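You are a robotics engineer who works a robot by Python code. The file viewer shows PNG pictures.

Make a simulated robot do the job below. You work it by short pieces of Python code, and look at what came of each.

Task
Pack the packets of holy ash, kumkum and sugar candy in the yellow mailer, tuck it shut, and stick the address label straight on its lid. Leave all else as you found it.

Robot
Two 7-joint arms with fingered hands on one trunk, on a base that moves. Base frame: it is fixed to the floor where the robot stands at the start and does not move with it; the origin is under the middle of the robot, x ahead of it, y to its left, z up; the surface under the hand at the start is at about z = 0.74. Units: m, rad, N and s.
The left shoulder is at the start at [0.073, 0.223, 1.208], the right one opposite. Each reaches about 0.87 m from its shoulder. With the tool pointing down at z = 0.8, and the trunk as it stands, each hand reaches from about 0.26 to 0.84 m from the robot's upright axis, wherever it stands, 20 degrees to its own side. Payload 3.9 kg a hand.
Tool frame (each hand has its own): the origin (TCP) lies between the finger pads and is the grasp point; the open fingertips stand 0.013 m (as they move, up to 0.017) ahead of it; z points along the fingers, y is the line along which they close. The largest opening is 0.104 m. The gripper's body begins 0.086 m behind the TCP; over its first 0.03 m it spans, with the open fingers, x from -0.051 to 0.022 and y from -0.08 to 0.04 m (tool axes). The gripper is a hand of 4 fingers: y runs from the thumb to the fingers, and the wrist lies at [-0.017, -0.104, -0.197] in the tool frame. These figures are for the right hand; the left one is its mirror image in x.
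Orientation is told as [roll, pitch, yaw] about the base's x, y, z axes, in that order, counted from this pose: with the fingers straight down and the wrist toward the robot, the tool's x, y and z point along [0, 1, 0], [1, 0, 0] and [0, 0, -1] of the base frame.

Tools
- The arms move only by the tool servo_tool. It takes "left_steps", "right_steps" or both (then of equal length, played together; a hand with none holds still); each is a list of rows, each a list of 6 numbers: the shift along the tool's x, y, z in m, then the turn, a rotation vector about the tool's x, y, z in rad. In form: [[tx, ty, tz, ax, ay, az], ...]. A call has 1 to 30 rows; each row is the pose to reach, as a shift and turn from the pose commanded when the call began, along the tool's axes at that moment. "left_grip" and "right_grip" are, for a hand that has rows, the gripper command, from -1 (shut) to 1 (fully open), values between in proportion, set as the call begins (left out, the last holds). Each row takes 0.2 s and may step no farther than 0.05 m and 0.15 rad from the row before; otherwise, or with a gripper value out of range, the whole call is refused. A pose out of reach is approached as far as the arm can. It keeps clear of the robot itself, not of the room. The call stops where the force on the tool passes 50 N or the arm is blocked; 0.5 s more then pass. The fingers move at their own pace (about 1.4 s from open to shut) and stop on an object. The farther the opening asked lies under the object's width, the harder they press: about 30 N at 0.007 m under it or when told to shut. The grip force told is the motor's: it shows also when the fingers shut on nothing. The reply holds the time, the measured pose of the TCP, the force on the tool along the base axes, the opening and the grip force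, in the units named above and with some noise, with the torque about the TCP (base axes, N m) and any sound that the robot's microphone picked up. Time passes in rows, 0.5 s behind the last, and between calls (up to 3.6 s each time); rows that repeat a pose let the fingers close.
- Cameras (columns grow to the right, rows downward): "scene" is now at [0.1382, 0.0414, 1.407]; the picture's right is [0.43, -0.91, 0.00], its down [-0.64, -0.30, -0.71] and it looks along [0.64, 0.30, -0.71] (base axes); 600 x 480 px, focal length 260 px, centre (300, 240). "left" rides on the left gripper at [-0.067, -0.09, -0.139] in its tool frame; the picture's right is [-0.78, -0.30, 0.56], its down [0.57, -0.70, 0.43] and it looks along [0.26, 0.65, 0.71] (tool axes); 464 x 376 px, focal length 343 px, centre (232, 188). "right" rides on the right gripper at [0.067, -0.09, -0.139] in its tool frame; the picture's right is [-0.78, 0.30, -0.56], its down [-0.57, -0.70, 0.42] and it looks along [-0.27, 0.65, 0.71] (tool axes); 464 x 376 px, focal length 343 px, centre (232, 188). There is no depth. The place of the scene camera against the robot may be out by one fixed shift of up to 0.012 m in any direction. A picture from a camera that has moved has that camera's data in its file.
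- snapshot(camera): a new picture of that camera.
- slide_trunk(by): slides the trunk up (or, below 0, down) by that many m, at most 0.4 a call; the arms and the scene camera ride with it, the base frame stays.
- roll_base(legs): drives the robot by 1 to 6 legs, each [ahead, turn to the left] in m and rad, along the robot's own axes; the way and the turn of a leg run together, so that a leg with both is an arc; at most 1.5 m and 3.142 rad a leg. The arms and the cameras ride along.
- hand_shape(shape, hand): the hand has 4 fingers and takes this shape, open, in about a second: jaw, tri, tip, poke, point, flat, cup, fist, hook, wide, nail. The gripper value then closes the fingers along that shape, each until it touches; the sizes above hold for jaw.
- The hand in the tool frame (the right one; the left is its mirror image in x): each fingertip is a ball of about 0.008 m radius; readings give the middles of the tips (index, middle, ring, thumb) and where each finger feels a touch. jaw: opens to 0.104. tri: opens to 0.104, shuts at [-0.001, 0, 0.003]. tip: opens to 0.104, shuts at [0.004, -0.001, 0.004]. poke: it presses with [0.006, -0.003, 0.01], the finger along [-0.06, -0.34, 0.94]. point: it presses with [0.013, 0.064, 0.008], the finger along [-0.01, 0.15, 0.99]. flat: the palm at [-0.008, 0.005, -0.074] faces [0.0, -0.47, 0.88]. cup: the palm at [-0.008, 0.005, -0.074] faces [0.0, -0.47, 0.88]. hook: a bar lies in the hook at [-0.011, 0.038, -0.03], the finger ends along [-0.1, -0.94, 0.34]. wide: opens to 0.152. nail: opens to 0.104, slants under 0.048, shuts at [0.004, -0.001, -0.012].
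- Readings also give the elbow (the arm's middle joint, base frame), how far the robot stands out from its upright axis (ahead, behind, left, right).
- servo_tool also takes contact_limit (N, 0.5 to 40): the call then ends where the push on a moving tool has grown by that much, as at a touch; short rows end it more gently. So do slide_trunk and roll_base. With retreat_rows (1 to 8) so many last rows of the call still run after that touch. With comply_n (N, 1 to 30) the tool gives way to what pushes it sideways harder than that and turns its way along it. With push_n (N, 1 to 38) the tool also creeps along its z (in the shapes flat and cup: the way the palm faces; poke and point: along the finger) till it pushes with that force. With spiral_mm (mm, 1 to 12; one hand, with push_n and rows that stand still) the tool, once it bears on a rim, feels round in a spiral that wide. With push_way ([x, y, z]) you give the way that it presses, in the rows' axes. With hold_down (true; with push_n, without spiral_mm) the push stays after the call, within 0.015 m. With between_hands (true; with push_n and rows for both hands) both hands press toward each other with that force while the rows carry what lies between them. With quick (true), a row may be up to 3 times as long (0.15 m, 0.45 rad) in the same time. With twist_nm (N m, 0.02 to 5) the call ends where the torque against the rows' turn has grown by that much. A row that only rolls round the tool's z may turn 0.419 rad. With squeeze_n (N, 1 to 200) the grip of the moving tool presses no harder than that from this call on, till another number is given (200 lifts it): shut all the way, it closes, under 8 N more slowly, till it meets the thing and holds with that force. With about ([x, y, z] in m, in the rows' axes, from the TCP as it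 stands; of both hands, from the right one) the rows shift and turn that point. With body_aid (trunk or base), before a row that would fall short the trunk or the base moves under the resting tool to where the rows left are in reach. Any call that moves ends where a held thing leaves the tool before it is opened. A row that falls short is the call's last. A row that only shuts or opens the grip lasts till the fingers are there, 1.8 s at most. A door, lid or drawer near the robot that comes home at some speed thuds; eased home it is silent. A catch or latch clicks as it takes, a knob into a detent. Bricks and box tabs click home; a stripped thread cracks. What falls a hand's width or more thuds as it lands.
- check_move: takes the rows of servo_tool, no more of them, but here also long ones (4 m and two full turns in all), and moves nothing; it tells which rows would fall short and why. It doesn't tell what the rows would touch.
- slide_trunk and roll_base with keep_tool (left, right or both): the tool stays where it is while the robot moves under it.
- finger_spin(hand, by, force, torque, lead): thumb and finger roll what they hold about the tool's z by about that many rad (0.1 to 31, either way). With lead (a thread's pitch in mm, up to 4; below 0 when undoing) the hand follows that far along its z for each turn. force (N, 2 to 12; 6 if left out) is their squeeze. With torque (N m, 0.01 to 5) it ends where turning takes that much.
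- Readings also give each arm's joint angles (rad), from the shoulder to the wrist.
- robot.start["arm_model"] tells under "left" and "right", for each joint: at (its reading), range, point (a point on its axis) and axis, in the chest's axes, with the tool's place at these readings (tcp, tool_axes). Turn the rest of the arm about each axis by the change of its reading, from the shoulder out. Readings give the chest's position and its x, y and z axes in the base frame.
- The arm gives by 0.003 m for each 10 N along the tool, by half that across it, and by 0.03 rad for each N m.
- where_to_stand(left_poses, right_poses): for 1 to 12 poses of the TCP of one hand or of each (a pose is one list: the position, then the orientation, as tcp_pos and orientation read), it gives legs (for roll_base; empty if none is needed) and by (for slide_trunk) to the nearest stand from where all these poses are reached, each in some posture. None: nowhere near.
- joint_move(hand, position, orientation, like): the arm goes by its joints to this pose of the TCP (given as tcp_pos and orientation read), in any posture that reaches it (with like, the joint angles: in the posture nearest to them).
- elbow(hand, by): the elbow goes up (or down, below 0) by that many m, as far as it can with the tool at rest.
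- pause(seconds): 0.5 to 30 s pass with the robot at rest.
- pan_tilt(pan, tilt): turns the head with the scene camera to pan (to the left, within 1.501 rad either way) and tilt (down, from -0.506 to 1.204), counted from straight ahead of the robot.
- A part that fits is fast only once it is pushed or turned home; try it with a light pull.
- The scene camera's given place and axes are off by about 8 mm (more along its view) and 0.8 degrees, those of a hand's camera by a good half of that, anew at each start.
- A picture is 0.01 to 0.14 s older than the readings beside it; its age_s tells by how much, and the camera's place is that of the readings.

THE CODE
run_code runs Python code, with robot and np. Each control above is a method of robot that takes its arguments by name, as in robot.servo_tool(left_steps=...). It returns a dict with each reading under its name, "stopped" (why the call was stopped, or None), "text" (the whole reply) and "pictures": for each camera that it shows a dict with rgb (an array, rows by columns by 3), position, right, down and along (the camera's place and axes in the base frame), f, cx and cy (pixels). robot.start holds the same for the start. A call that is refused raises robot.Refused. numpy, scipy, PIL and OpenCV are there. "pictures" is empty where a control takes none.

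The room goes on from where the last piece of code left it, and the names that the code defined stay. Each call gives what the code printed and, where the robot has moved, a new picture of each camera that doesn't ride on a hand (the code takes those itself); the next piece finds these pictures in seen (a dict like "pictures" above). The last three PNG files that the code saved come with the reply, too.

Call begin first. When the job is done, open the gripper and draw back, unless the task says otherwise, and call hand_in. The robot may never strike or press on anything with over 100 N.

Request:
begin()

```text
The code runs in /workdir/runs/start0.
t: 0.0
left_tcp_pos: [0.4287, 0.3327, 1.028]
left_orientation: [0.0, 0.001, -0.002]
left_contact_force: [0.7, 0.1, 0.3]
left_torque: [0.0, -0.02, -0.01]
left_grip_width: 0.1037
left_finger_force: 0.1
left_shape: jaw
left_fingertips: [[-0.0125, 0.0589, 0.0029], [0.0113, 0.0602, 0.0044], [0.0348, 0.0598, 0.0002], [0.0009, -0.0606, 0.0005]]
left_joint angles: [0.124, 0.239, 0.271, 2.51, 0.354, -2.011, 0.063]
left_elbow: [0.1392, 0.2965, 0.9355]
right_tcp_pos: [0.5122, -0.1238, 0.9394]
right_orientation: [-0.001, 0.0, 0.0]
right_contact_force: [-0.2, -0.4, -0.3]
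right_torque: [-0.01, -0.01, 0.02]
right_grip_width: 0.1035
right_finger_force: 0.1
right_shape: jaw
right_fingertips: [[0.0121, 0.0585, 0.0023], [-0.0113, 0.0601, 0.0036], [-0.0353, 0.0599, 0.0004], [-0.0006, -0.0602, 0.0005]]
right_joint angles: [0.164, 0.07, -0.414, 2.154, -0.157, -1.686, 0.422]
right_elbow: [0.1473, -0.2274, 0.9269]
trunk travel left (down, up): [-0.66, 0.28]
robot x, y, heading: [0.0009, 0.0037, -0.004]
stands out: [0.589, 0.235, 0.385, 0.297]
chest position: [0.0013, -0.0003, 1.2076]
chest axes: [[1.0, 0.0, -0.0001], [0.0, 1.0, -0.0001], [0.0001, 0.0001, 1.0]]
head pan, tilt: [0.44, 0.785]
at 0 s; pictures: scene
```

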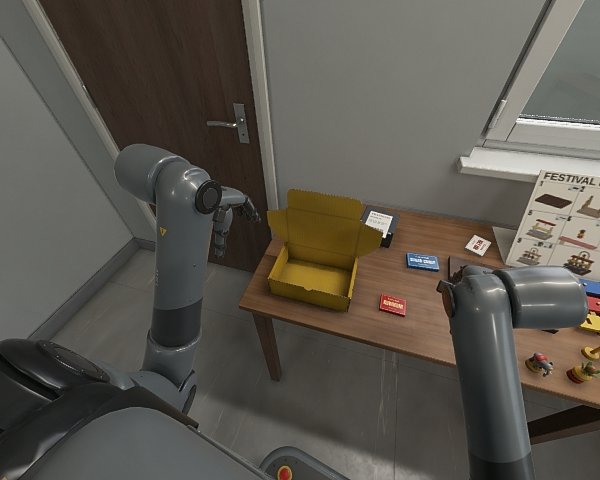

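```python
from PIL import Image
import json
print(robot.start.keys())
print(robot.start['arm_model'])
def save(p,name,scale=2,crop=None):
    im=Image.fromarray(p['rgb'])
    if crop: im=im.crop(crop)
    im=im.resize((int(im.width*scale),int(im.height*scale)),Image.LANCZOS)
    im.save(name)
def snap(c):
    r=robot.snapshot(camera=c)
    return r['pictures'][c]
r=robot.pan_tilt(pan=0.0,tilt=0.85)
print(r['text'])
s=snap('scene');save(s,'s.png',2)
print({k:v for k,v in s.items() if k!='rgb'})
save(snap('left'),'l.png');save(snap('right'),'r.png')
```

```text
dict_keys(['stopped', 'text', 't', 'left_tcp_pos', 'left_orientation', 'left_contact_force', 'left_torque', 'left_grip_width', 'left_finger_force', 'left_shape', 'left_fingertips', 'left_joint angles', 'left_elbow', 'right_tcp_pos', 'right_orientation', 'right_contact_force', 'right_torque', 'right_grip_width', 'right_finger_force', 'right_shape', 'right_fingertips', 'right_joint angles', 'right_elbow', 'trunk travel left (down, up)', 'robot x, y, heading', 'stands out', 'chest position', 'chest axes', 'head pan, tilt', 'pictures', 'arm_model'])
{'left': {'at': [0.12392, 0.23928, 0.27105, 2.50996, 0.35343, -2.0101, 0.06283], 'range': [[-1.15192, 2.96706], [-0.40143, 2.56563], [-2.56563, 2.56563], [0.03491, 2.51327], [-2.86234, 2.86234], [-2.00713, 2.00713], [-3.00197, 3.00197]], 'point': [[0.0698, 0.1535, 0.0001], [0.0724, 0.2229, 0.0002], [0.0831, 0.2433, -0.0834], [0.1366, 0.2975, -0.2733], [0.2127, 0.3009, -0.1897], [0.3238, 0.3492, 0.0173], [0.3568, 0.3492, -0.0267]], 'axis': [[0.0, -0.9553, -0.2956], [0.9923, -0.0365, 0.1182], [-0.1234, -0.2348, 0.9642], [0.2585, -0.9457, -0.1972], [-0.466, 0.0567, -0.883], [-0.0504, -0.998, -0.0375], [-0.6013, 0.0003, 0.799]], 'slides': [False, False, False, False, False, False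, False], 'tcp': [0.4281, 0.3323, -0.1793], 'tool_axes': [[0.0002, 1.0, -0.0002], [1.0, -0.0002, -0.0006], [-0.0006, -0.0002, -1.0]]}, 'right': {'at': [0.16389, 0.06946, -0.41329, 2.15304, -0.15778, -1.68529, 0.42254], 'range': [[-1.15192, 2.96706], [-0.40143, 2.56563], [-2.56563, 2.56563], [0.03491, 2.51327], [-2.86234, 2.86234], [-2.00713, 2.00713], [-3.00197, 3.00197]], 'point': [[0.0698, -0.1536, 0.0001], [0.0732, -0.223, 0.0003], [0.087, -0.2287, -0.0851], [0.1456, -0.2288, -0.2811], [0.2356, -0.1787, -0.2343], [0.4074, -0.1405, -0.0716], [0.4406, -0.1405, -0.1155]], 'axis': [[0.0, -0.9554, 0.2955], [-0.9866, -0.0482, -0.156], [0.159, -0.0656, -0.9851], [0.4304, -0.8934, 0.1289], [0.6547, 0.4073, 0.6368], [0.3274, -0.9121, 0.2468], [0.602, 0.0, -0.7985]], 'slides': [False, False, False, False, False, False, False], 'tcp': [0.5119, -0.1236, -0.2681], 'tool_axes': [[0.0, 1.0, 0.0001], [1.0, 0.0, 0.0002], [0.0002, 0.0001, -1.0]]}}
t: 1.3
left_tcp_pos: [0.4287, 0.3327, 1.028]
left_orientation: [0.0, 0.001, -0.002]
left_contact_force: [-0.7, -0.4, 0.2]
left_torque: [-0.01, 0.0, -0.02]
left_grip_width: 0.1037
left_finger_force: 0.0
left_shape: jaw
left_fingertips: [[-0.0125, 0.0589, 0.0029], [0.0113, 0.0602, 0.0044], [0.0348, 0.0598, 0.0002], [0.0009, -0.0606, 0.0005]]
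left_joint angles: [0.124, 0.239, 0.271, 2.51, 0.354, -2.011, 0.063]
left_elbow: [0.1392, 0.2965, 0.9355]
right_tcp_pos: [0.5122, -0.1238, 0.9394]
right_orientation: [-0.001, 0.0, 0.0]
right_contact_force: [-0.2, 0.4, 0.4]
right_torque: [0.0, -0.01, 0.0]
right_grip_width: 0.1035
right_finger_force: 0.0
right_shape: jaw
right_fingertips: [[0.0121, 0.0585, 0.0023], [-0.0113, 0.0601, 0.0036], [-0.0353, 0.0599, 0.0004], [-0.0006, -0.0602, 0.0005]]
right_joint angles: [0.164, 0.07, -0.414, 2.154, -0.157, -1.686, 0.422]
right_elbow: [0.1473, -0.2274, 0.9269]
trunk travel left (down, up): [-0.66, 0.28]
robot x, y, heading: [0.0009, 0.0037, -0.004]
stands out: [0.589, 0.235, 0.385, 0.297]
chest position: [0.0012, -0.0003, 1.2076]
chest axes: [[1.0, 0.0, -0.0001], [0.0, 1.0, -0.0001], [0.0001, 0.0001, 1.0]]
head pan, tilt: [0.0, 0.85]
{'position': array([1.4320e-01, 1.0000e-04, 1.4008e+00]), 'right': array([ 2.e-04, -1.e+00,  1.e-04]), 'down': array([-7.511e-01, -2.000e-04, -6.601e-01]), 'along': array([ 6.601e-01,  1.000e-04, -7.511e-01]), 'f': 260.0, 'cx': 300.0, 'cy': 240.0, 'age_s': 0.025}
at 1 s; pictures: scene, s.png, l.png, r.png
```

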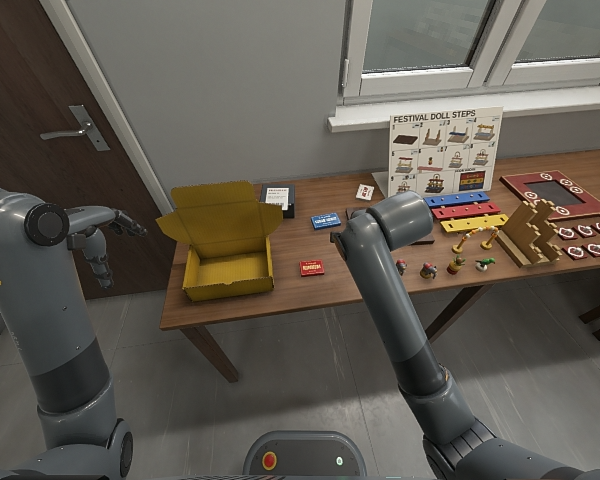

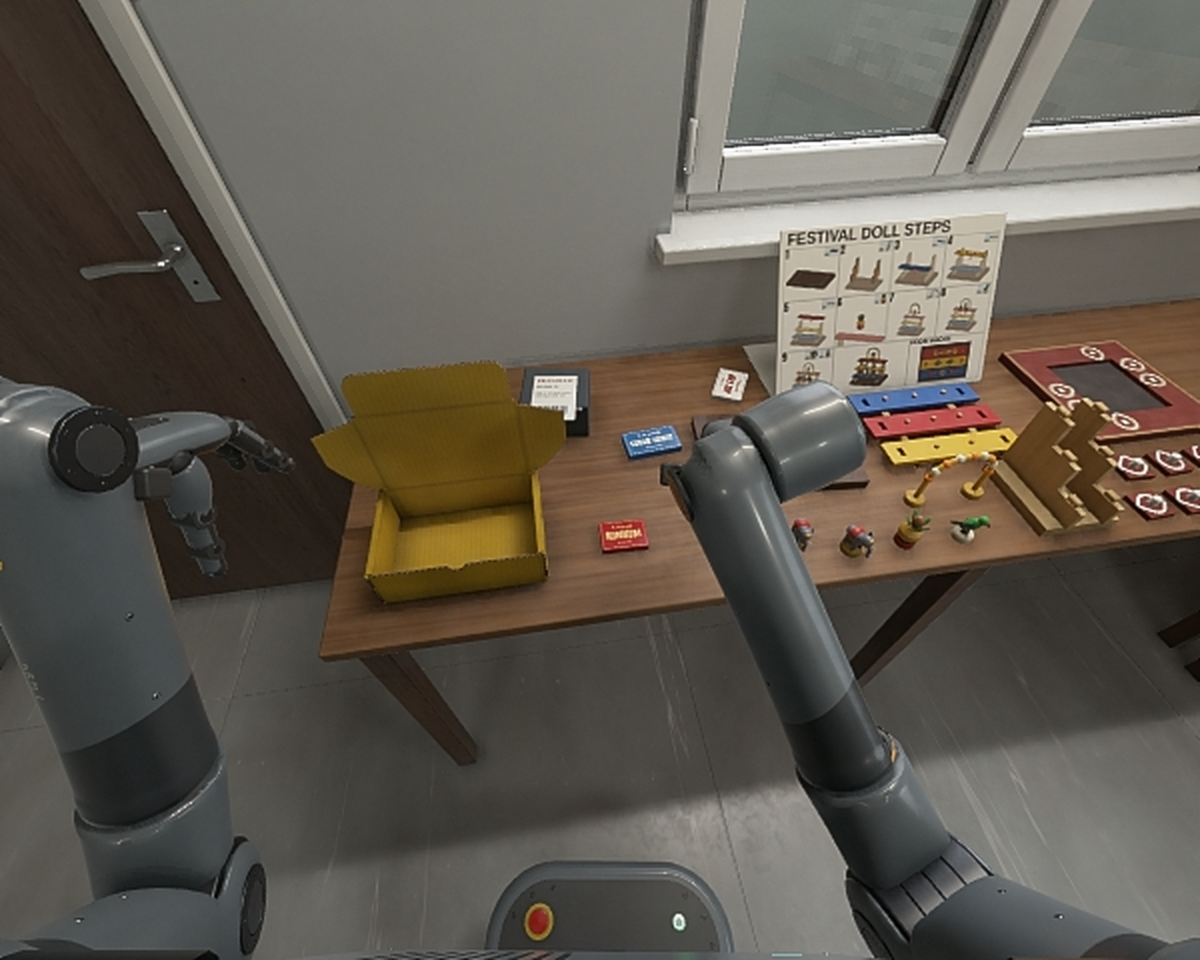

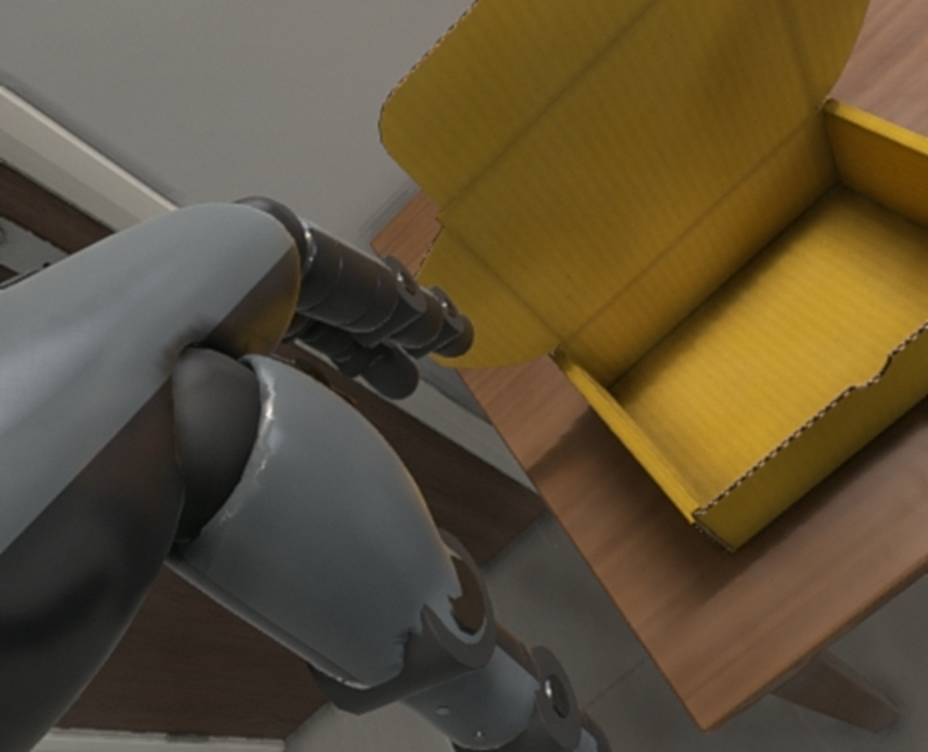

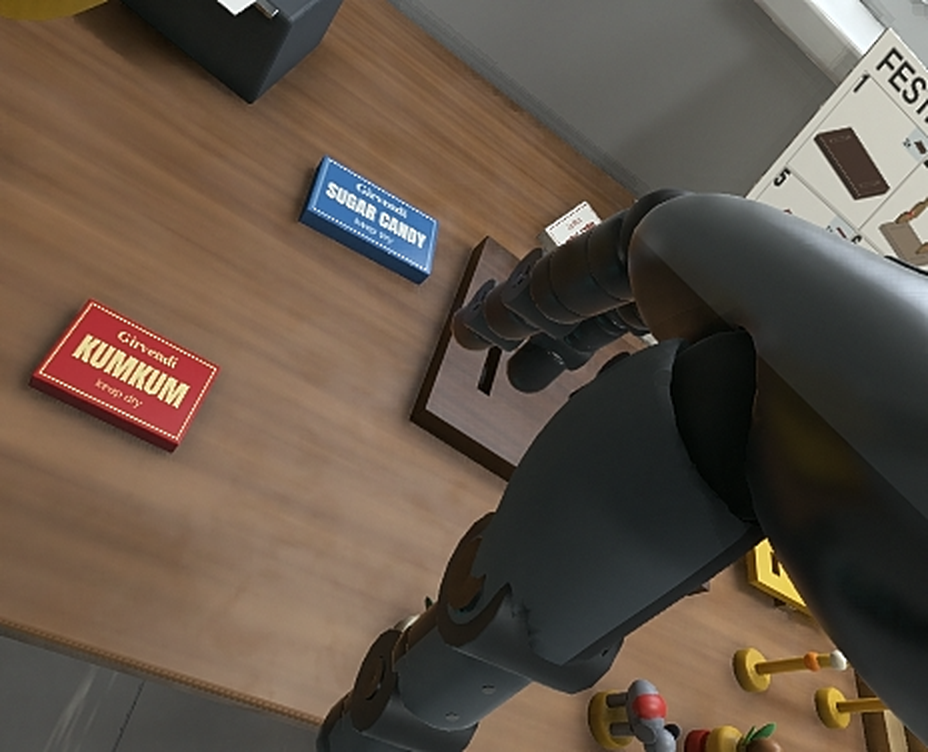

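```python
from scipy.spatial.transform import Rotation as Rot
import cv2
R0=np.array([[0,1,0],[1,0,0],[0,0,-1.]]).T
def RM(o): return Rot.from_euler('xyz',o).as_matrix()@R0
def OR(R): return Rot.from_matrix(R@R0.T).as_euler('xyz')
def ray(p,u,v):
    d=p['along']+p['right']*(u-p['cx'])/p['f']+p['down']*(v-p['cy'])/p['f']
    return np.array(p['position']),d/np.linalg.norm(d)
def onz(p,u,v,z):
    o,d=ray(p,u,v); return o+d*(z-o[2])/d[2]
def proj(p,X):
    d=np.array(X)-p['position']; z=d@p['along']
    return np.array([p['cx']+p['f']*(d@p['right'])/z,p['cy']+p['f']*(d@p['down'])/z])
def tri(obs):
    A=np.zeros((3,3));b=np.zeros(3)
    for p,u,v in obs:
        o,d=ray(p,u,v);M=np.eye(3)-np.outer(d,d);A+=M;b+=M@o
    X=np.linalg.solve(A,b)
    return X,[np.round(proj(p,X)-[u,v],1) for p,u,v in obs]
np.set_printoptions(precision=4,suppress=True)
S0=s; L0=snap('left'); Rr0=snap('right')
save(S0,'s.png',5,(140,160,400,330))
for n,(u,v) in dict(fl=(188,301),fr=(273,290),tabFL=(160,329),tabFR=(362,301),kum=(312,268),sug=(326,221),ash=(365,192),disp=(293,217)).items(): print(n,onz(S0,u,v,0.74))
print(tri([(S0,188,301),(L0,366,274)]))
print(tri([(S0,160,329),(L0,350,364)]))
print(tri([(S0,300,262),(Rr0,45,149)]))
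```

```text
fl [0.4961 0.3143 0.74  ]
fr [0.5313 0.0783 0.74  ]
tabFL [0.4157 0.3643 0.74  ]
tabFR [ 0.4962 -0.1738  0.74  ]
kum [ 0.6087 -0.0369  0.74  ]
sug [ 0.8154 -0.0938  0.74  ]
ash [ 0.9821 -0.2623  0.74  ]
disp [0.8363 0.0259 0.74  ]
(array([0.4814, 0.3056, 0.7607]), [array([-0.8,  1.2]), array([-0.5, -3.2])])
(array([0.4162, 0.3759, 0.7269]), [array([-2.3,  1.8]), array([ 1. , -6.1])])
(array([0.5657, 0.0002, 0.8294]), [array([-0., -0.]), array([-0.1,  0.1])])
at 1 s; pictures: s.png
```

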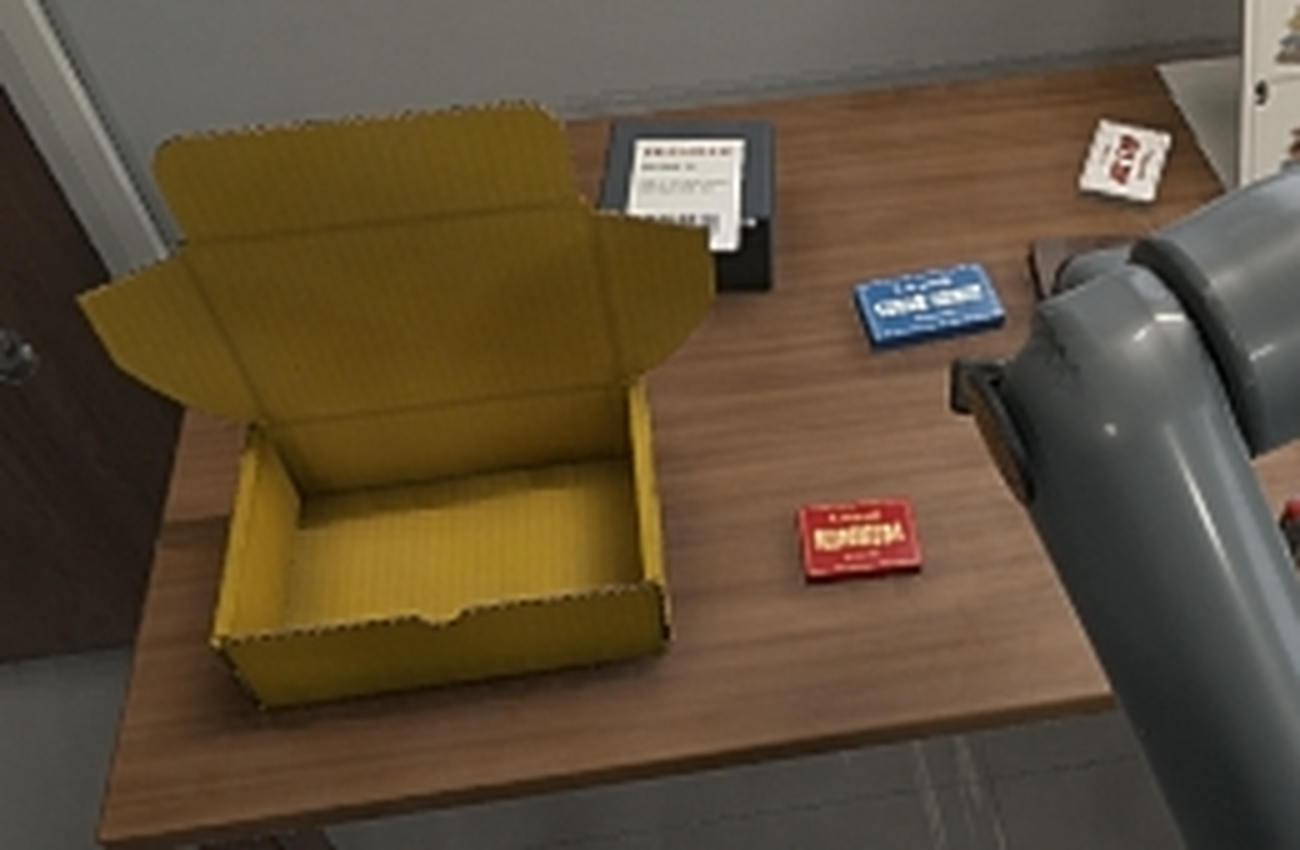

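```python
ST={'r':robot.pause(seconds=0.5)}
def upd(r):
    ST['r']=r; return r
def pose(h):
    r=ST['r']; return np.array(r[h+'_tcp_pos']),RM(r[h+'_orientation'])
def brief(r,hs=('left','right')):
    for h in hs:
        print(h,'p',np.array(r[h+'_tcp_pos']),'o',np.array(r[h+'_orientation']),'F',r[h+'_contact_force'],'w',r[h+'_grip_width'],'ff',r[h+'_finger_force'])
    ex=[l for l in r['text'].split('\n') if not l.startswith(('left_','right_','t:','trunk travel','robot x','stands out','chest','head pan'))]
    ex+=[l for l in r['text'].split('\n') if 'touch' in l and l.startswith(('left_','right_'))]
    print('  t',r['t'],'stopped',r['stopped'],ex)
def interp(p0,Ra,wps,dl,da):
    out=[];p,R=p0,Ra
    for (q,Q) in wps:
        q=np.array(q,float)
        rv=Rot.from_matrix(R.T@Q).as_rotvec()
        n=max(1,int(np.ceil(max(np.linalg.norm(q-p)/dl,np.linalg.norm(rv)/da))))
        for i in range(1,n+1):
            out.append((p+(q-p)*i/n,R@Rot.from_rotvec(rv*i/n).as_matrix()))
        p,R=q,Q
    return out
def torows(h,ps):
    p0,Ra=pose(h)
    return [list(map(float,np.r_[Ra.T@(q-p0),Rot.from_matrix(Ra.T@Q).as_rotvec()])) for q,Q in ps]
def asR(h,o):
    if o is None: return pose(h)[1]
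    o=np.array(o,float)
    return o if o.shape==(3,3) else RM(o)
def path(h,wps,dl=0.035,da=0.11,grip=None,hold=0,quiet=False,**kw):
    p0,Ra=pose(h)
    ps=interp(p0,Ra,[(q,asR(h,o)) for q,o in wps],dl,da)
    ps+= [ps[-1]]*hold
    while ps:
        a={h+'_steps':torows(h,ps[:30])}
        if grip is not None: a[h+'_grip']=grip
        r=upd(robot.servo_tool(**a,**kw)); ps=ps[30:]
        if r['stopped']: break
    if not quiet: brief(r,(h,))
    return r
def go(h,p,o=None,**kw): return path(h,[(p,o)],**kw)
def rel(h,d,**kw): return go(h,pose(h)[0]+np.array(d),None,**kw)
def chk(h,wps):
    p0,Ra=pose(h)
    r=robot.check_move(**{h+'_steps':torows(h,[(np.array(q,float),asR(h,o)) for q,o in wps])})
    print(r['text']); return r
def grip(h,g,n=1,**kw):
    r=upd(robot.servo_tool(**{h+'_steps':[[0]*6]*n,h+'_grip':g},**kw)); brief(r,(h,)); return r
def shape(h,s):
    r=upd(robot.hand_shape(shape=s,hand=h)); print(h,s,r[h+'_fingertips'],r[h+'_grip_width']); return r
def gw(w): return float(np.clip(2*w/0.104-1,-1,1))
chk('right',[((0.62,-0.12,1.0),(0,0,0))])
go('right',(0.62,-0.12,1.0),(0,0,0))
Rr1=snap('right');save(Rr1,'r.png')
```

```text
every row is in reach
right fingertips at the last pose, as now bent (base frame): [[0.679, -0.108, 0.997], [0.68, -0.131, 0.996], [0.679, -0.155, 1.0], [0.56, -0.12, 0.999]]
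right p [ 0.6205 -0.1205  0.9981] o [0.    0.004 0.001] F [0.7, 0.2, -0.6] w 0.1041 ff 0.0
  t 3.1 stopped None ["right joints allow a turn about the tool's z of: [1.047, -2.793]"]
at 3 s; pictures: scene, r.png
```

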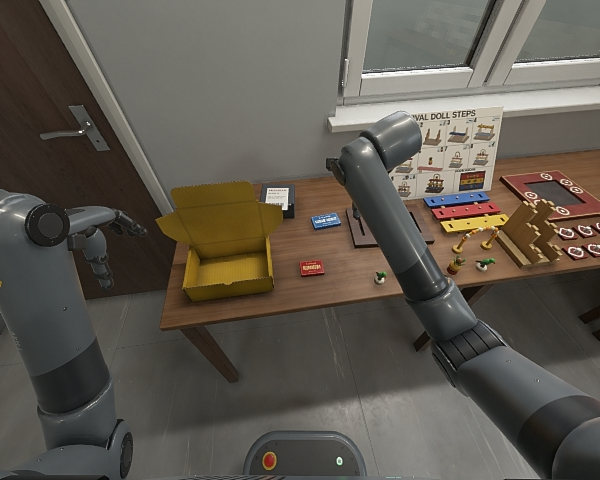

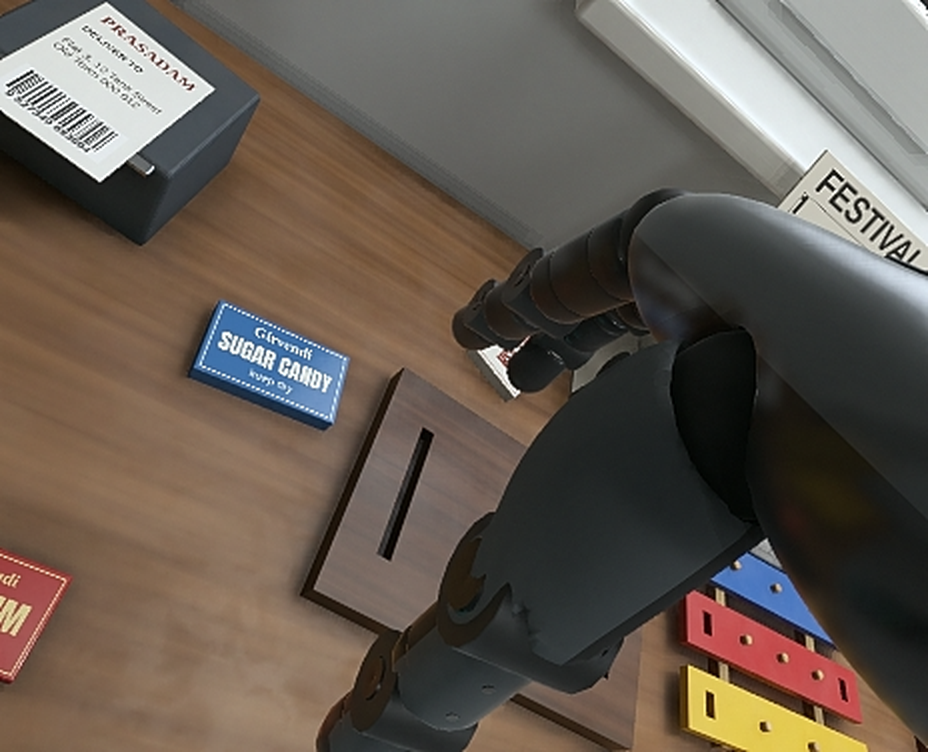

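```python
print(tri([(Rr0,163,78),(Rr1,110,150.5)]),tri([(Rr0,219,111),(Rr1,175,179.5)]),tri([(Rr0,214,137),(Rr1,166.5,210.5)]),tri([(Rr0,151,106),(Rr1,95,182)]))
print('board',tri([(Rr0,243,118),(Rr1,201,184)]),tri([(Rr0,205,208),(Rr1,150.5,297)]))
print('disp',tri([(Rr0,125,51),(Rr1,70,122)]))
go('right',(0.52,-0.06,0.92),(0,0,0.148))
Rr2=snap('right');save(Rr2,'r.png')
```

```text
(array([ 0.8045, -0.02  ,  0.7517]), [array([-0.9, -0.7]), array([0.9, 0.6])]) (array([ 0.8309, -0.1115,  0.7467]), [array([-0.2, -0.1]), array([0.1, 0.1])]) (array([ 0.7817, -0.1239,  0.744 ]), [array([-0.5, -0.3]), array([0.5, 0.3])]) (array([ 0.7627, -0.0296,  0.7361]), [array([-1.2, -0.9]), array([1.2, 0.8])])
board (array([ 0.8484, -0.148 ,  0.7515]), [array([-0.5, -0.3]), array([0.5, 0.3])]) (array([ 0.6725, -0.1585,  0.7402]), [array([-0.2, -0.2]), array([0.2, 0.1])])
disp (array([0.8148, 0.0415, 0.7387]), [array([-0.8, -0.7]), array([0.8, 0.6])])
right p [ 0.52   -0.0585  0.9197] o [-0.002  0.     0.147] F [0.8, 0.3, 0.2] w 0.1041 ff 0.1
  t 4.5 stopped None ["right joints allow a turn about the tool's z of: [0.873, -4.189]"]
at 4 s; pictures: scene, r.png
```

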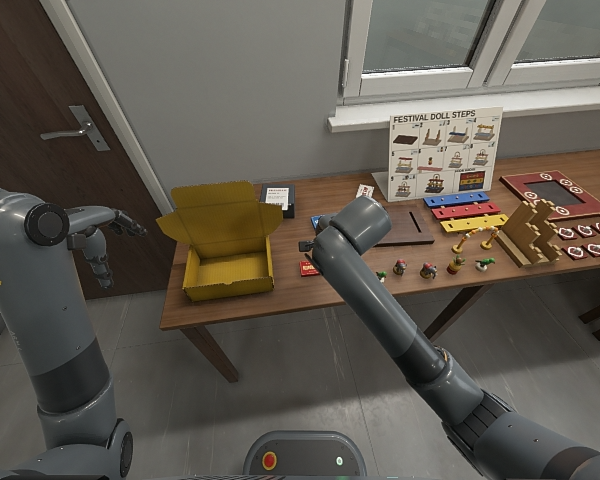

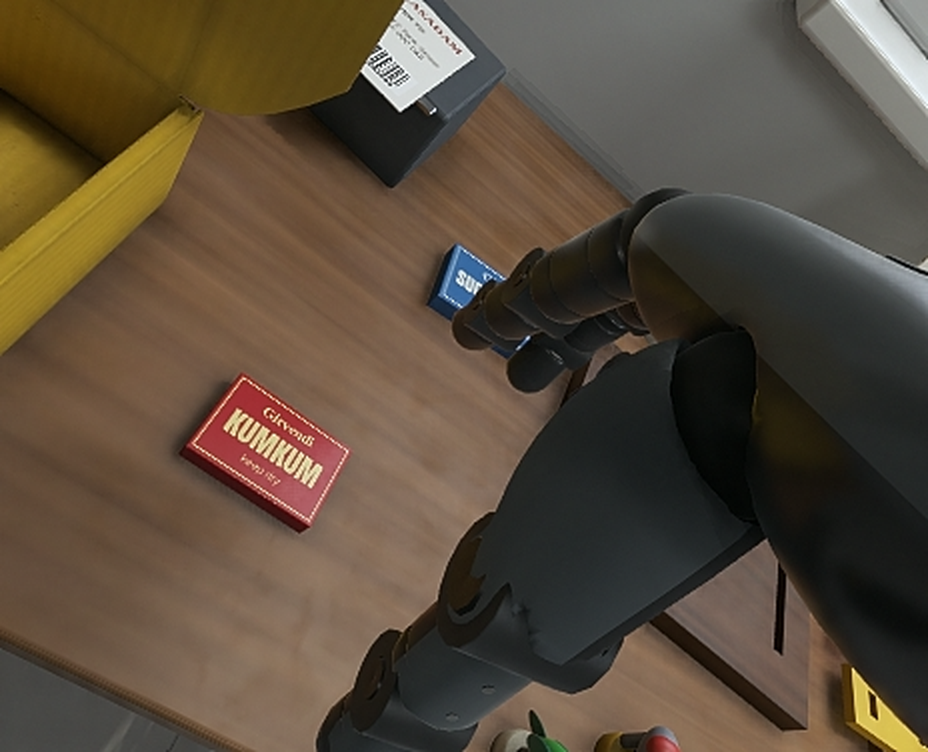

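```python
from PIL import ImageDraw
def zoom(p,name,box,sc=6,pts=None,step=10,gain=1.0):
    a=p['rgb'] if gain==1 else np.clip(255*(p['rgb']/255.)**(1/gain),0,255).astype(np.uint8)
    im=Image.fromarray(a).crop(box); im=im.resize((im.width*sc,im.height*sc),Image.BICUBIC)
    d=ImageDraw.Draw(im)
    for u in range((box[0]//step+1)*step,box[2],step):
        x=(u-box[0])*sc; d.line([(x,0),(x,8)],fill=(0,255,255)); d.text((x+2,8),str(u),fill=(0,255,255))
    for v in range((box[1]//step+1)*step,box[3],step):
        y=(v-box[1])*sc; d.line([(0,y),(8,y)],fill=(0,255,255)); d.text((10,y-5),str(v),fill=(0,255,255))
    if pts is not None:
        for X in pts:
            u,v=proj(p,X); x=(u-box[0])*sc;y=(v-box[1])*sc
            d.ellipse([x-3,y-3,x+3,y+3],outline=(255,0,255))
    im.save(name)
for a,b in [((45,149.5),(121,186.5)),((110.5,183.5),(175.5,224)),((88,223),(155,263)),((15.5,188),(92.5,223.5))]:
    print(tri([(Rr0,*a),(Rr2,*b)]), onz(Rr2,*b,0.752), onz(Rr0,*a,0.752))
go('right',(0.56,-0.125,0.80),(0,0,0.148),grip=-0.8,hold=2)
r=go('right',(0.56,-0.125,0.735),(0,0,0.148),dl=0.004,contact_limit=3)
print(r['text'])
rel('right',(0,0,0.06))
```

```text
(array([0.6103, 0.0177, 0.7522]), [array([-0.1,  0.1]), array([ 0. , -0.1])]) [0.6104 0.0177 0.752 ] [0.6105 0.0178 0.752 ]
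(array([ 0.6248, -0.0503,  0.743 ]), [array([-0., -0.]), array([-0.,  0.])]) [ 0.6191 -0.049   0.752 ] [ 0.6194 -0.0505  0.752 ]
(array([ 0.5694, -0.0558,  0.7535]), [array([ 0.2, -0.6]), array([-0.3,  0.6])]) [ 0.5708 -0.056   0.752 ] [ 0.5694 -0.0559  0.752 ]
(array([0.5615, 0.0118, 0.7523]), [array([-0.1,  0.1]), array([ 0.1, -0.1])]) [0.5616 0.0118 0.752 ] [0.5618 0.0119 0.752 ]
right p [ 0.5589 -0.125   0.8018] o [ 0.    -0.002  0.147] F [0.7, -0.6, 0.5] w 0.0136 ff 5.9
  t 6.4 stopped None ["right joints allow a turn about the tool's z of: [1.222, -3.84]"]
right p [ 0.5622 -0.1252  0.7537] o [ 0.    -0.002  0.147] F [-0.4, -0.1, -0.4] w 0.0103 ff 0.1
  t 9.8 stopped stopped in row 14 (right hand): the force on the tool changed by as much as was asked; the commanded pose now lies on the row's line, as far along as the tool got ["right joints allow a turn about the tool's z of: [1.047, -2.793]", "stopped in row 14 (right hand): the force on the tool changed by as much as was asked; the commanded pose now lies on the row's line, as far along as the tool got", 'right_touch: [-, -, -, [0.0033, -0.0176, 0.0131]]']
t: 9.8
left_tcp_pos: [0.4287, 0.3328, 1.0278]
left_orientation: [0.0, 0.001, -0.002]
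left_contact_force: [0.4, 0.2, 0.1]
left_torque: [-0.03, 0.0, -0.02]
left_grip_width: 0.1037
left_finger_force: 0.0
left_shape: jaw
left_fingertips: [[-0.0125, 0.0589, 0.0029], [0.0113, 0.0602, 0.0044], [0.0348, 0.0598, 0.0002], [0.0009, -0.0606, 0.0005]]
left_joint angles: [0.124, 0.239, 0.271, 2.51, 0.354, -2.009, 0.063]
left_elbow: [0.1351, 0.2979, 0.9323]
right_tcp_pos: [0.5622, -0.1252, 0.7537]
right_orientation: [0.0, -0.002, 0.147]
right_contact_force: [-0.4, -0.1, -0.4]
right_torque: [0.03, -0.02, 0.01]
right_grip_width: 0.0103
right_finger_force: 0.1
right_shape: jaw
right_fingertips: [[0.0079, 0.0125, 0.0039], [-0.0109, 0.0129, 0.004], [-0.0308, 0.0132, 0.0009], [0.0006, -0.0138, 0.0028]]
right_touch: [-, -, -, [0.0033, -0.0176, 0.0131]]
right_joint angles: [0.141, 0.291, -0.534, 1.686, 0.026, -1.066, 0.506]
right_elbow: [0.1374, -0.2881, 0.9325]
right joints allow a turn about the tool's z of: [1.047, -2.793]
trunk travel left (down, up): [-0.66, 0.28]
robot x, y, heading: [0.0009, 0.0037, -0.004]
stands out: [0.618, 0.235, 0.385, 0.362]
chest position: [0.001, -0.0003, 1.2076]
chest axes: [[1.0, 0.0, 0.0001], [0.0, 1.0, -0.0001], [-0.0001, 0.0001, 1.0]]
head pan, tilt: [0.0, 0.85]
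stopped in row 14 (right hand): the force on the tool changed by as much as was asked; the commanded pose now lies on the row's line, as far along as the tool got
right p [ 0.5609 -0.1259  0.8131] o [ 0.    -0.004  0.147] F [0.6, -0.1, 0.7] w 0.0103 ff 0.1
  t 10.6 stopped None ["right joints allow a turn about the tool's z of: [1.222, -3.84]"]
at 11 s; pictures: scene
```

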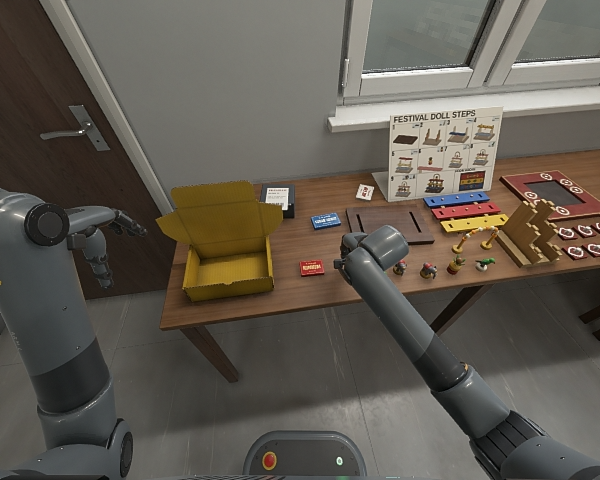

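```python
print('legs',onz(S0,235,381,0),onz(S0,418,349,0),'base front',onz(S0,303,432,0.25))
def snapH(h):
    r=upd(robot.snapshot(camera=h)) if False else robot.snapshot(camera=h)
    p=dict(r['pictures'][h]); p['cam']=h
    return p
r=robot.snapshot(camera='right'); print([k for k in r.keys()])
CAMT={'right':(np.array([0.067,-0.09,-0.139]),np.array([-0.27,0.65,0.71])),'left':(np.array([-0.067,-0.09,-0.139]),np.array([0.26,0.65,0.71]))}
def lookpose(h,X,o,dist,uv):
    # TCP position so that X appears at pixel uv at distance dist
    p=snap(h); _,Rc=pose(h); pc=pose(h)[0]
    c=Rc.T@(p['position']-pc); d=Rc.T@ray(p,*uv)[1]
    R=asR(h,o); return np.array(X)-R@(c+d*dist)
K=np.array([0.59,-0.019,0.752])
cal=[Rr0,Rr2]
for o,dist,uv in [((0,0,-0.5),0.33,(100,200)),((0,0,0.8),0.33,(120,280)),((0,0.4,0.3),0.3,(200,80)),((0,-0.3,0.9),0.33,(80,300)),((0.4,0,0.2),0.3,(60,100))]:
    P=lookpose('right',K,o,dist,uv); print(o,P); chk('right',[(P,o)])
```

```text
legs [0.4624 0.3158 0.    ] [ 0.6138 -0.6184  0.    ] base front [ 0.2412 -0.0107  0.25  ]
['stopped', 'text', 'taken', 'pictures']
(0, 0, -0.5) [ 0.4986 -0.05    0.9044]
every row is in reach
right fingertips at the last pose, as now bent (base frame): [[0.514, -0.049, 0.901], [0.505, -0.066, 0.901], [0.495, -0.083, 0.904], [0.486, -0.043, 0.902]]
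(0, 0, 0.8) [ 0.5887 -0.0442  0.9211]
every row is in reach
right fingertips at the last pose, as now bent (base frame): [[0.592, -0.029, 0.917], [0.606, -0.042, 0.917], [0.62, -0.056, 0.92], [0.579, -0.054, 0.918]]
(0, 0.4, 0.3) [ 0.494  -0.1148  0.8488]
every row is in reach
right fingertips at the last pose, as now bent (base frame): [[0.502, -0.104, 0.84], [0.507, -0.122, 0.84], [0.514, -0.141, 0.843], [0.481, -0.119, 0.852]]
(0, -0.3, 0.9) [ 0.5897 -0.0766  0.9264]
every row is in reach
right fingertips at the last pose, as now bent (base frame): [[0.592, -0.061, 0.927], [0.607, -0.072, 0.927], [0.622, -0.086, 0.929], [0.582, -0.086, 0.92]]
(0.4, 0, 0.2) [ 0.538  -0.1958  0.7843]
every row is in reach
right fingertips at the last pose, as now bent (base frame): [[0.549, -0.184, 0.784], [0.553, -0.201, 0.776], [0.557, -0.22, 0.771], [0.524, -0.197, 0.782]]
at 11 s; pictures: scene
```

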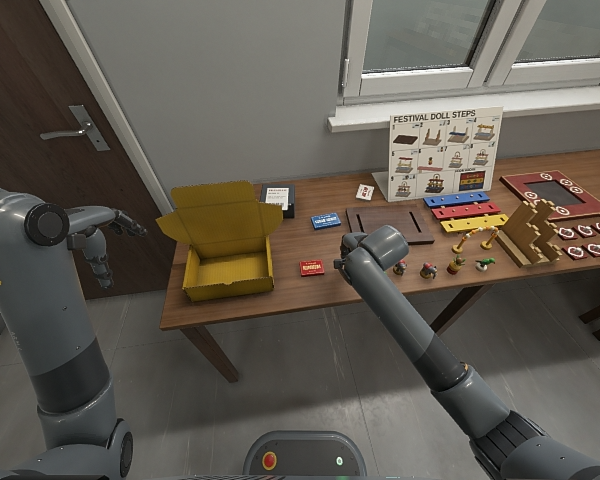

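```python
def tag(p,h,r=None):
    p=dict(p); p['cam']=h; return p
ims=[]
for o,dist,uv in [((0,0,-0.5),0.33,(100,200)),((0,0,0.8),0.33,(120,280)),((0,-0.3,0.9),0.33,(80,300)),((0,0.4,0.3),0.3,(200,80))]:
    P=lookpose('right',K,o,dist,uv)
    go('right',P,o,hold=2)
    p=snap('right'); cal.append(p); ims.append(p['rgb'])
Image.fromarray(np.vstack([np.hstack(ims[:2]),np.hstack(ims[2:])])).resize((1392,1128)).save('m.png')
```

```text
right p [ 0.498  -0.0493  0.9048] o [-0.001  0.002 -0.499] F [0.0, 0.2, 0.8] w 0.0103 ff 0.2
  t 12.6 stopped None ["right joints allow a turn about the tool's z of: [0.349, -4.887]"]
right p [ 0.5892 -0.0452  0.9221] o [ 0.001 -0.001  0.799] F [0.4, 0.4, -0.3] w 0.0103 ff 0.1
  t 15.5 stopped None ["right joints allow a turn about the tool's z of: [1.745, -3.142]"]
right p [ 0.5909 -0.0776  0.9246] o [ 0.  -0.3  0.9] F [0.0, 0.0, 0.5] w 0.0103 ff 0.1
  t 16.8 stopped None ["right joints allow a turn about the tool's z of: [1.745, -3.142]"]
right p [ 0.4937 -0.1164  0.8486] o [0.004 0.399 0.302] F [0.4, -0.5, -0.1] w 0.0103 ff 0.1
  t 19.0 stopped None ["right joints allow a turn about the tool's z of: [0.698, -2.618]"]
at 19 s; pictures: scene, m.png
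```

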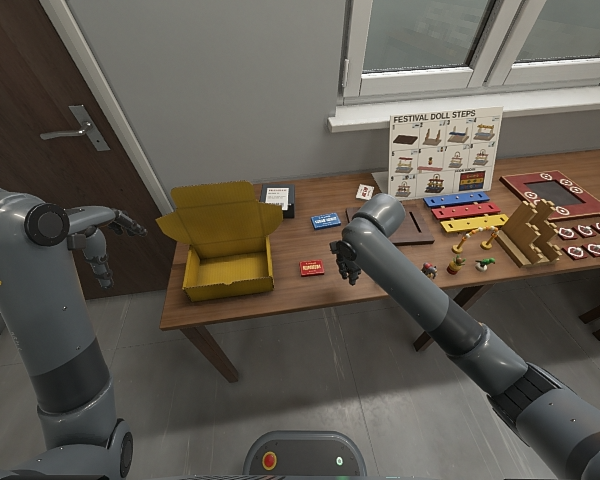

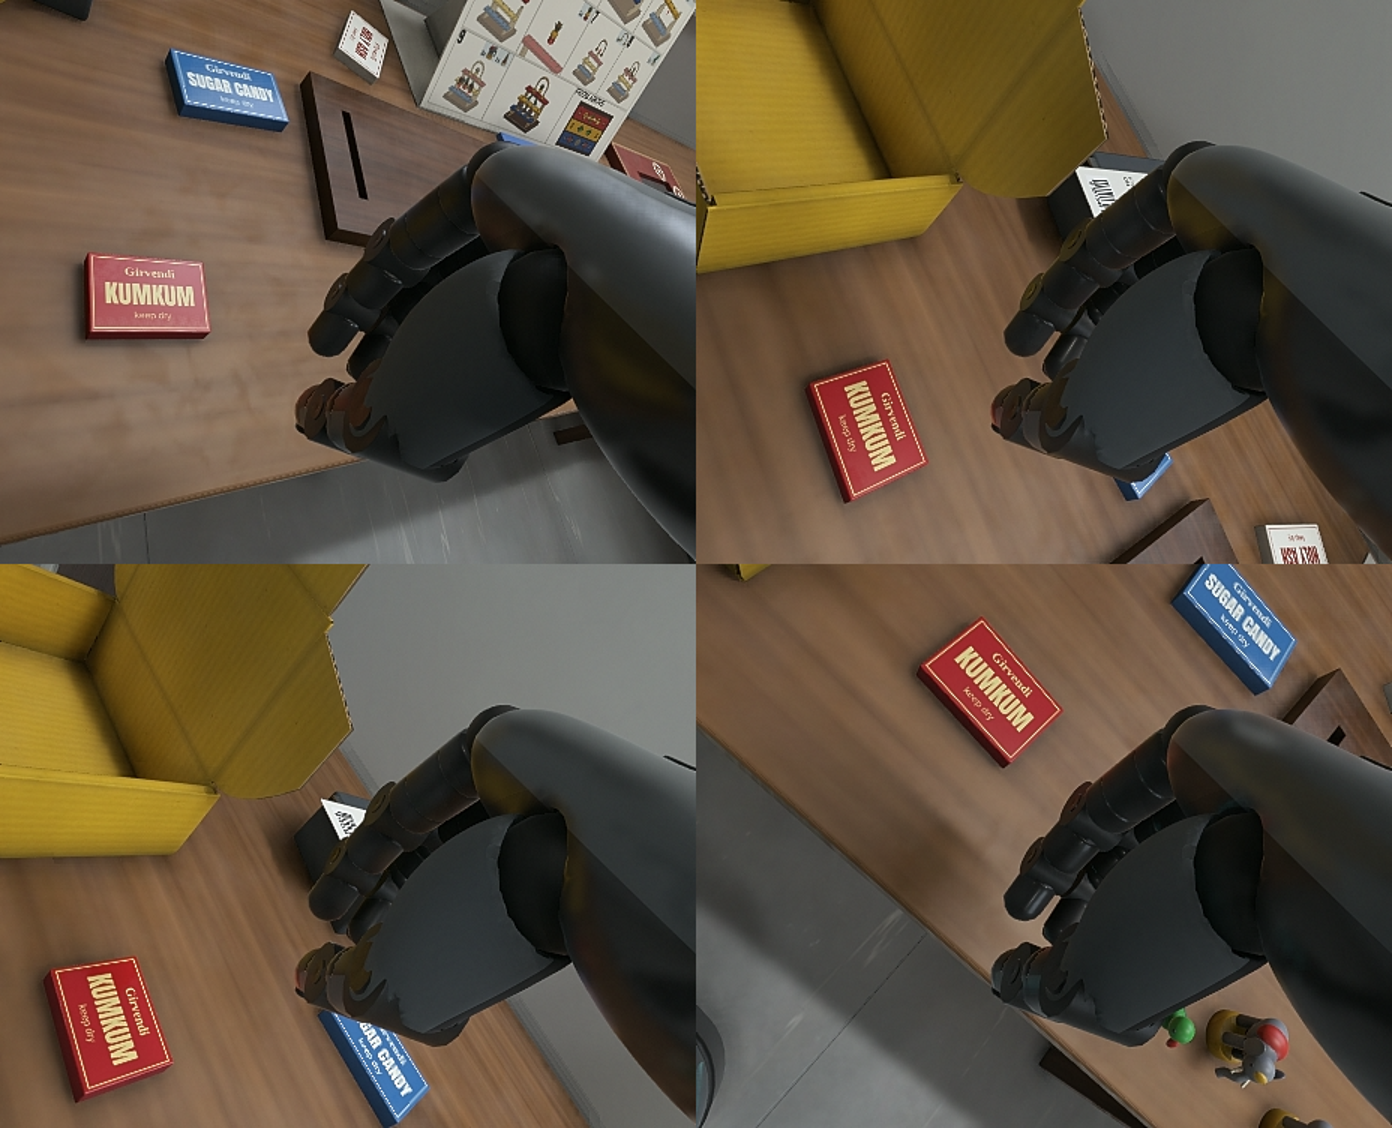

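```python
from scipy.optimize import least_squares
def projN(p,X):
    d=np.asarray(X)-p['position']; z=d@p['along']
    return np.stack([p['cx']+p['f']*(d@p['right'])/z,p['cy']+p['f']*(d@p['down'])/z],-1)
def rect(p,C,ex,ey,w,h,res=0.0005):
    nx,ny=int(w/res),int(h/res)
    gx,gy=np.meshgrid((np.arange(nx)-nx/2+.5)*res,(np.arange(ny)-ny/2+.5)*res)
    X=np.array(C)+gx[...,None]*np.array(ex)+gy[...,None]*np.array(ey)
    uv=projN(p,X).astype(np.float32)-0.5
    return cv2.remap(p['rgb'],uv[...,0],uv[...,1],cv2.INTER_CUBIC),X
def axes(yaw): return np.array([np.sin(yaw),-np.cos(yaw),0]),np.array([-np.cos(yaw),-np.sin(yaw),0])
def match(ref,p,C,yaw,w,h,res=0.0005,blur=1.0,m=0.02):
    ex,ey=axes(yaw)
    T,XT=rect(ref,C,ex,ey,w,h,res); I,XI=rect(p,C,ex,ey,w+2*m,h+2*m,res)
    g=lambda a:cv2.GaussianBlur(a[...,1].astype(np.float32),(0,0),blur)
    T=g(T);I=g(I)
    rr=cv2.matchTemplate(I,T,cv2.TM_CCOEFF_NORMED);_,mx,_,loc=cv2.minMaxLoc(rr)
    W=np.array([[1,0,loc[0]],[0,1,loc[1]]],np.float32)
    cc,W=cv2.findTransformECC(T,I,W,cv2.MOTION_AFFINE,(3,100,1e-6),None,1)
    out=[]
    for fx,fy in [(.15,.15),(.85,.15),(.85,.85),(.15,.85)]:
        q=W@np.array([fx*T.shape[1],fy*T.shape[0],1])
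        X=XI[0,0]+q[0]*res*ex+q[1]*res*ey
        out.append(proj(p,X))
    return cc,np.array(out)
obs=[]
for i,p in enumerate(cal):
    cc,uv=match(cal[1],p,K,0.128,0.066,0.047); print(i,cc); obs.append((p,0,uv))
SG=np.array([0.795,-0.068,0.754])
for p in [Rr0,Rr1,cal[2]]:
    cc,uv=match(Rr1,p,SG,0.15,0.078,0.04); print(cc); obs.append((p,1,uv))
def corr(p,x):
    B=np.stack([p['right'],p['down'],p['along']],1)
    q=dict(p); q['position']=p['position']+B@x[:3]; B2=B@Rot.from_rotvec(x[3:6]).as_matrix()
    q['right'],q['down'],q['along']=B2.T; return q
def fit(obs,X0,sp=0.004,sr=0.007,spx=0.5):
    def res(x):
        X=x[6:].reshape(-1,4,3); r=[x[:3]/sp,x[3:6]/sr]
        for p,k,uv in obs: r.append((projN(corr(p,x),X[k])-uv).ravel()/spx)
        return np.concatenate(r)
    s=least_squares(res,np.r_[np.zeros(6),X0.ravel()],x_scale=0.01)
    return s
X0=np.array([[onz(Rr2,*u,0.752) for u in obs[1][2]],[onz(Rr1,*u,0.754) for u in obs[7][2]]])
s_=fit(obs,X0); print(s_.x[:6],np.sqrt(np.mean(s_.fun[6:]**2))*0.5); print(s_.x[6:].reshape(-1,3)); print(np.sqrt(np.diag(np.linalg.inv(s_.jac.T@s_.jac)))[:9])
print(np.round(s_.fun[6:].reshape(-1,8)*0.5,1))
```

```text
0 0.965308909446578
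1 0.9963083859522732
2 0.9540050357502825
3 0.9756098121119606
4 0.9539042188240274
5 0.964194521052281
0.9327753824269284
0.9985933392577017
0.9029670023664165
[ 0.0027  0.0043 -0.0012  0.0086  0.0093 -0.0072] 0.43382504742955474
[[ 0.6031  0.      0.7552]
 [ 0.6098 -0.0457  0.7549]
 [ 0.5773 -0.0501  0.7548]
 [ 0.5707 -0.0044  0.755 ]
 [ 0.8059 -0.0455  0.7562]
 [ 0.815  -0.0997  0.756 ]
 [ 0.7871 -0.1041  0.7558]
 [ 0.778  -0.05    0.7561]]
[0.001  0.0014 0.0006 0.0044 0.0031 0.0015 0.0005 0.0003 0.0012]
[[-0.1 -0.8 -0.1 -0.8 -0.1 -0.9 -0.  -0.9]
 [-0.4  0.3 -0.3  0.3 -0.2  0.3 -0.4  0.3]
 [ 0.3  0.1  0.3  0.2  0.2  0.2  0.3  0.1]
 [ 1.   0.2  1.1  0.1  1.2  0.1  1.1  0.2]
 [-0.6 -0.  -0.7  0.  -0.8 -0.1 -0.7 -0.1]
 [-0.3  0.2 -0.2  0.2 -0.2  0.3 -0.4  0.3]
 [ 0.  -0.4  0.  -0.5  0.  -0.5 -0.  -0.5]
 [ 0.2  0.3  0.2  0.3  0.3  0.4  0.3  0.4]
 [-0.2  0.1 -0.2  0.2 -0.2  0.2 -0.2  0.1]]
at 19 s; pictures: none, as the robot has not moved
```

```python
CX={'right':s_.x[:6].copy(),'left':np.zeros(6),'scene':np.zeros(6)}
KP=s_.x[6:].reshape(-1,4,3).copy()
def raw(c): return robot.snapshot(camera=c)['pictures'][c]
def snap(c):
    p=raw(c); q=corr(p,CX[c]); q['raw']=p; return q
go('right',(0.42,-0.05,1.0),(0,0,0.3),hold=1)
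go('right',(0.40,0.05,1.03),(0,0,0.2),hold=2)
M1=snap('right');save(M1,'m1.png',2.5)
go('right',(0.52,-0.08,1.03),(0,0,0.9),hold=2)
M2=snap('right');save(M2,'m2.png',2.5)
```

```text
right p [ 0.4195 -0.0497  1.0005] o [-0.004  0.     0.306] F [0.1, -0.3, 0.4] w 0.0103 ff 0.1
  t 20.8 stopped None ["right joints allow a turn about the tool's z of: [0.175, -4.363]"]
right p [0.3999 0.0512 1.0268] o [ 0.003 -0.003  0.193] F [0.0, 0.0, 0.5] w 0.0103 ff 0.1
  t 22.5 stopped None ["right joints allow a turn about the tool's z of: [1.222, -4.538]"]
right p [ 0.5201 -0.0809  1.0338] o [0.001 0.009 0.906] F [-0.5, -0.5, 0.3] w 0.0103 ff 0.0
  t 24.5 stopped None ["right joints allow a turn about the tool's z of: [2.443, -3.316]"]
at 24 s; pictures: scene, m1.png, m2.png
```

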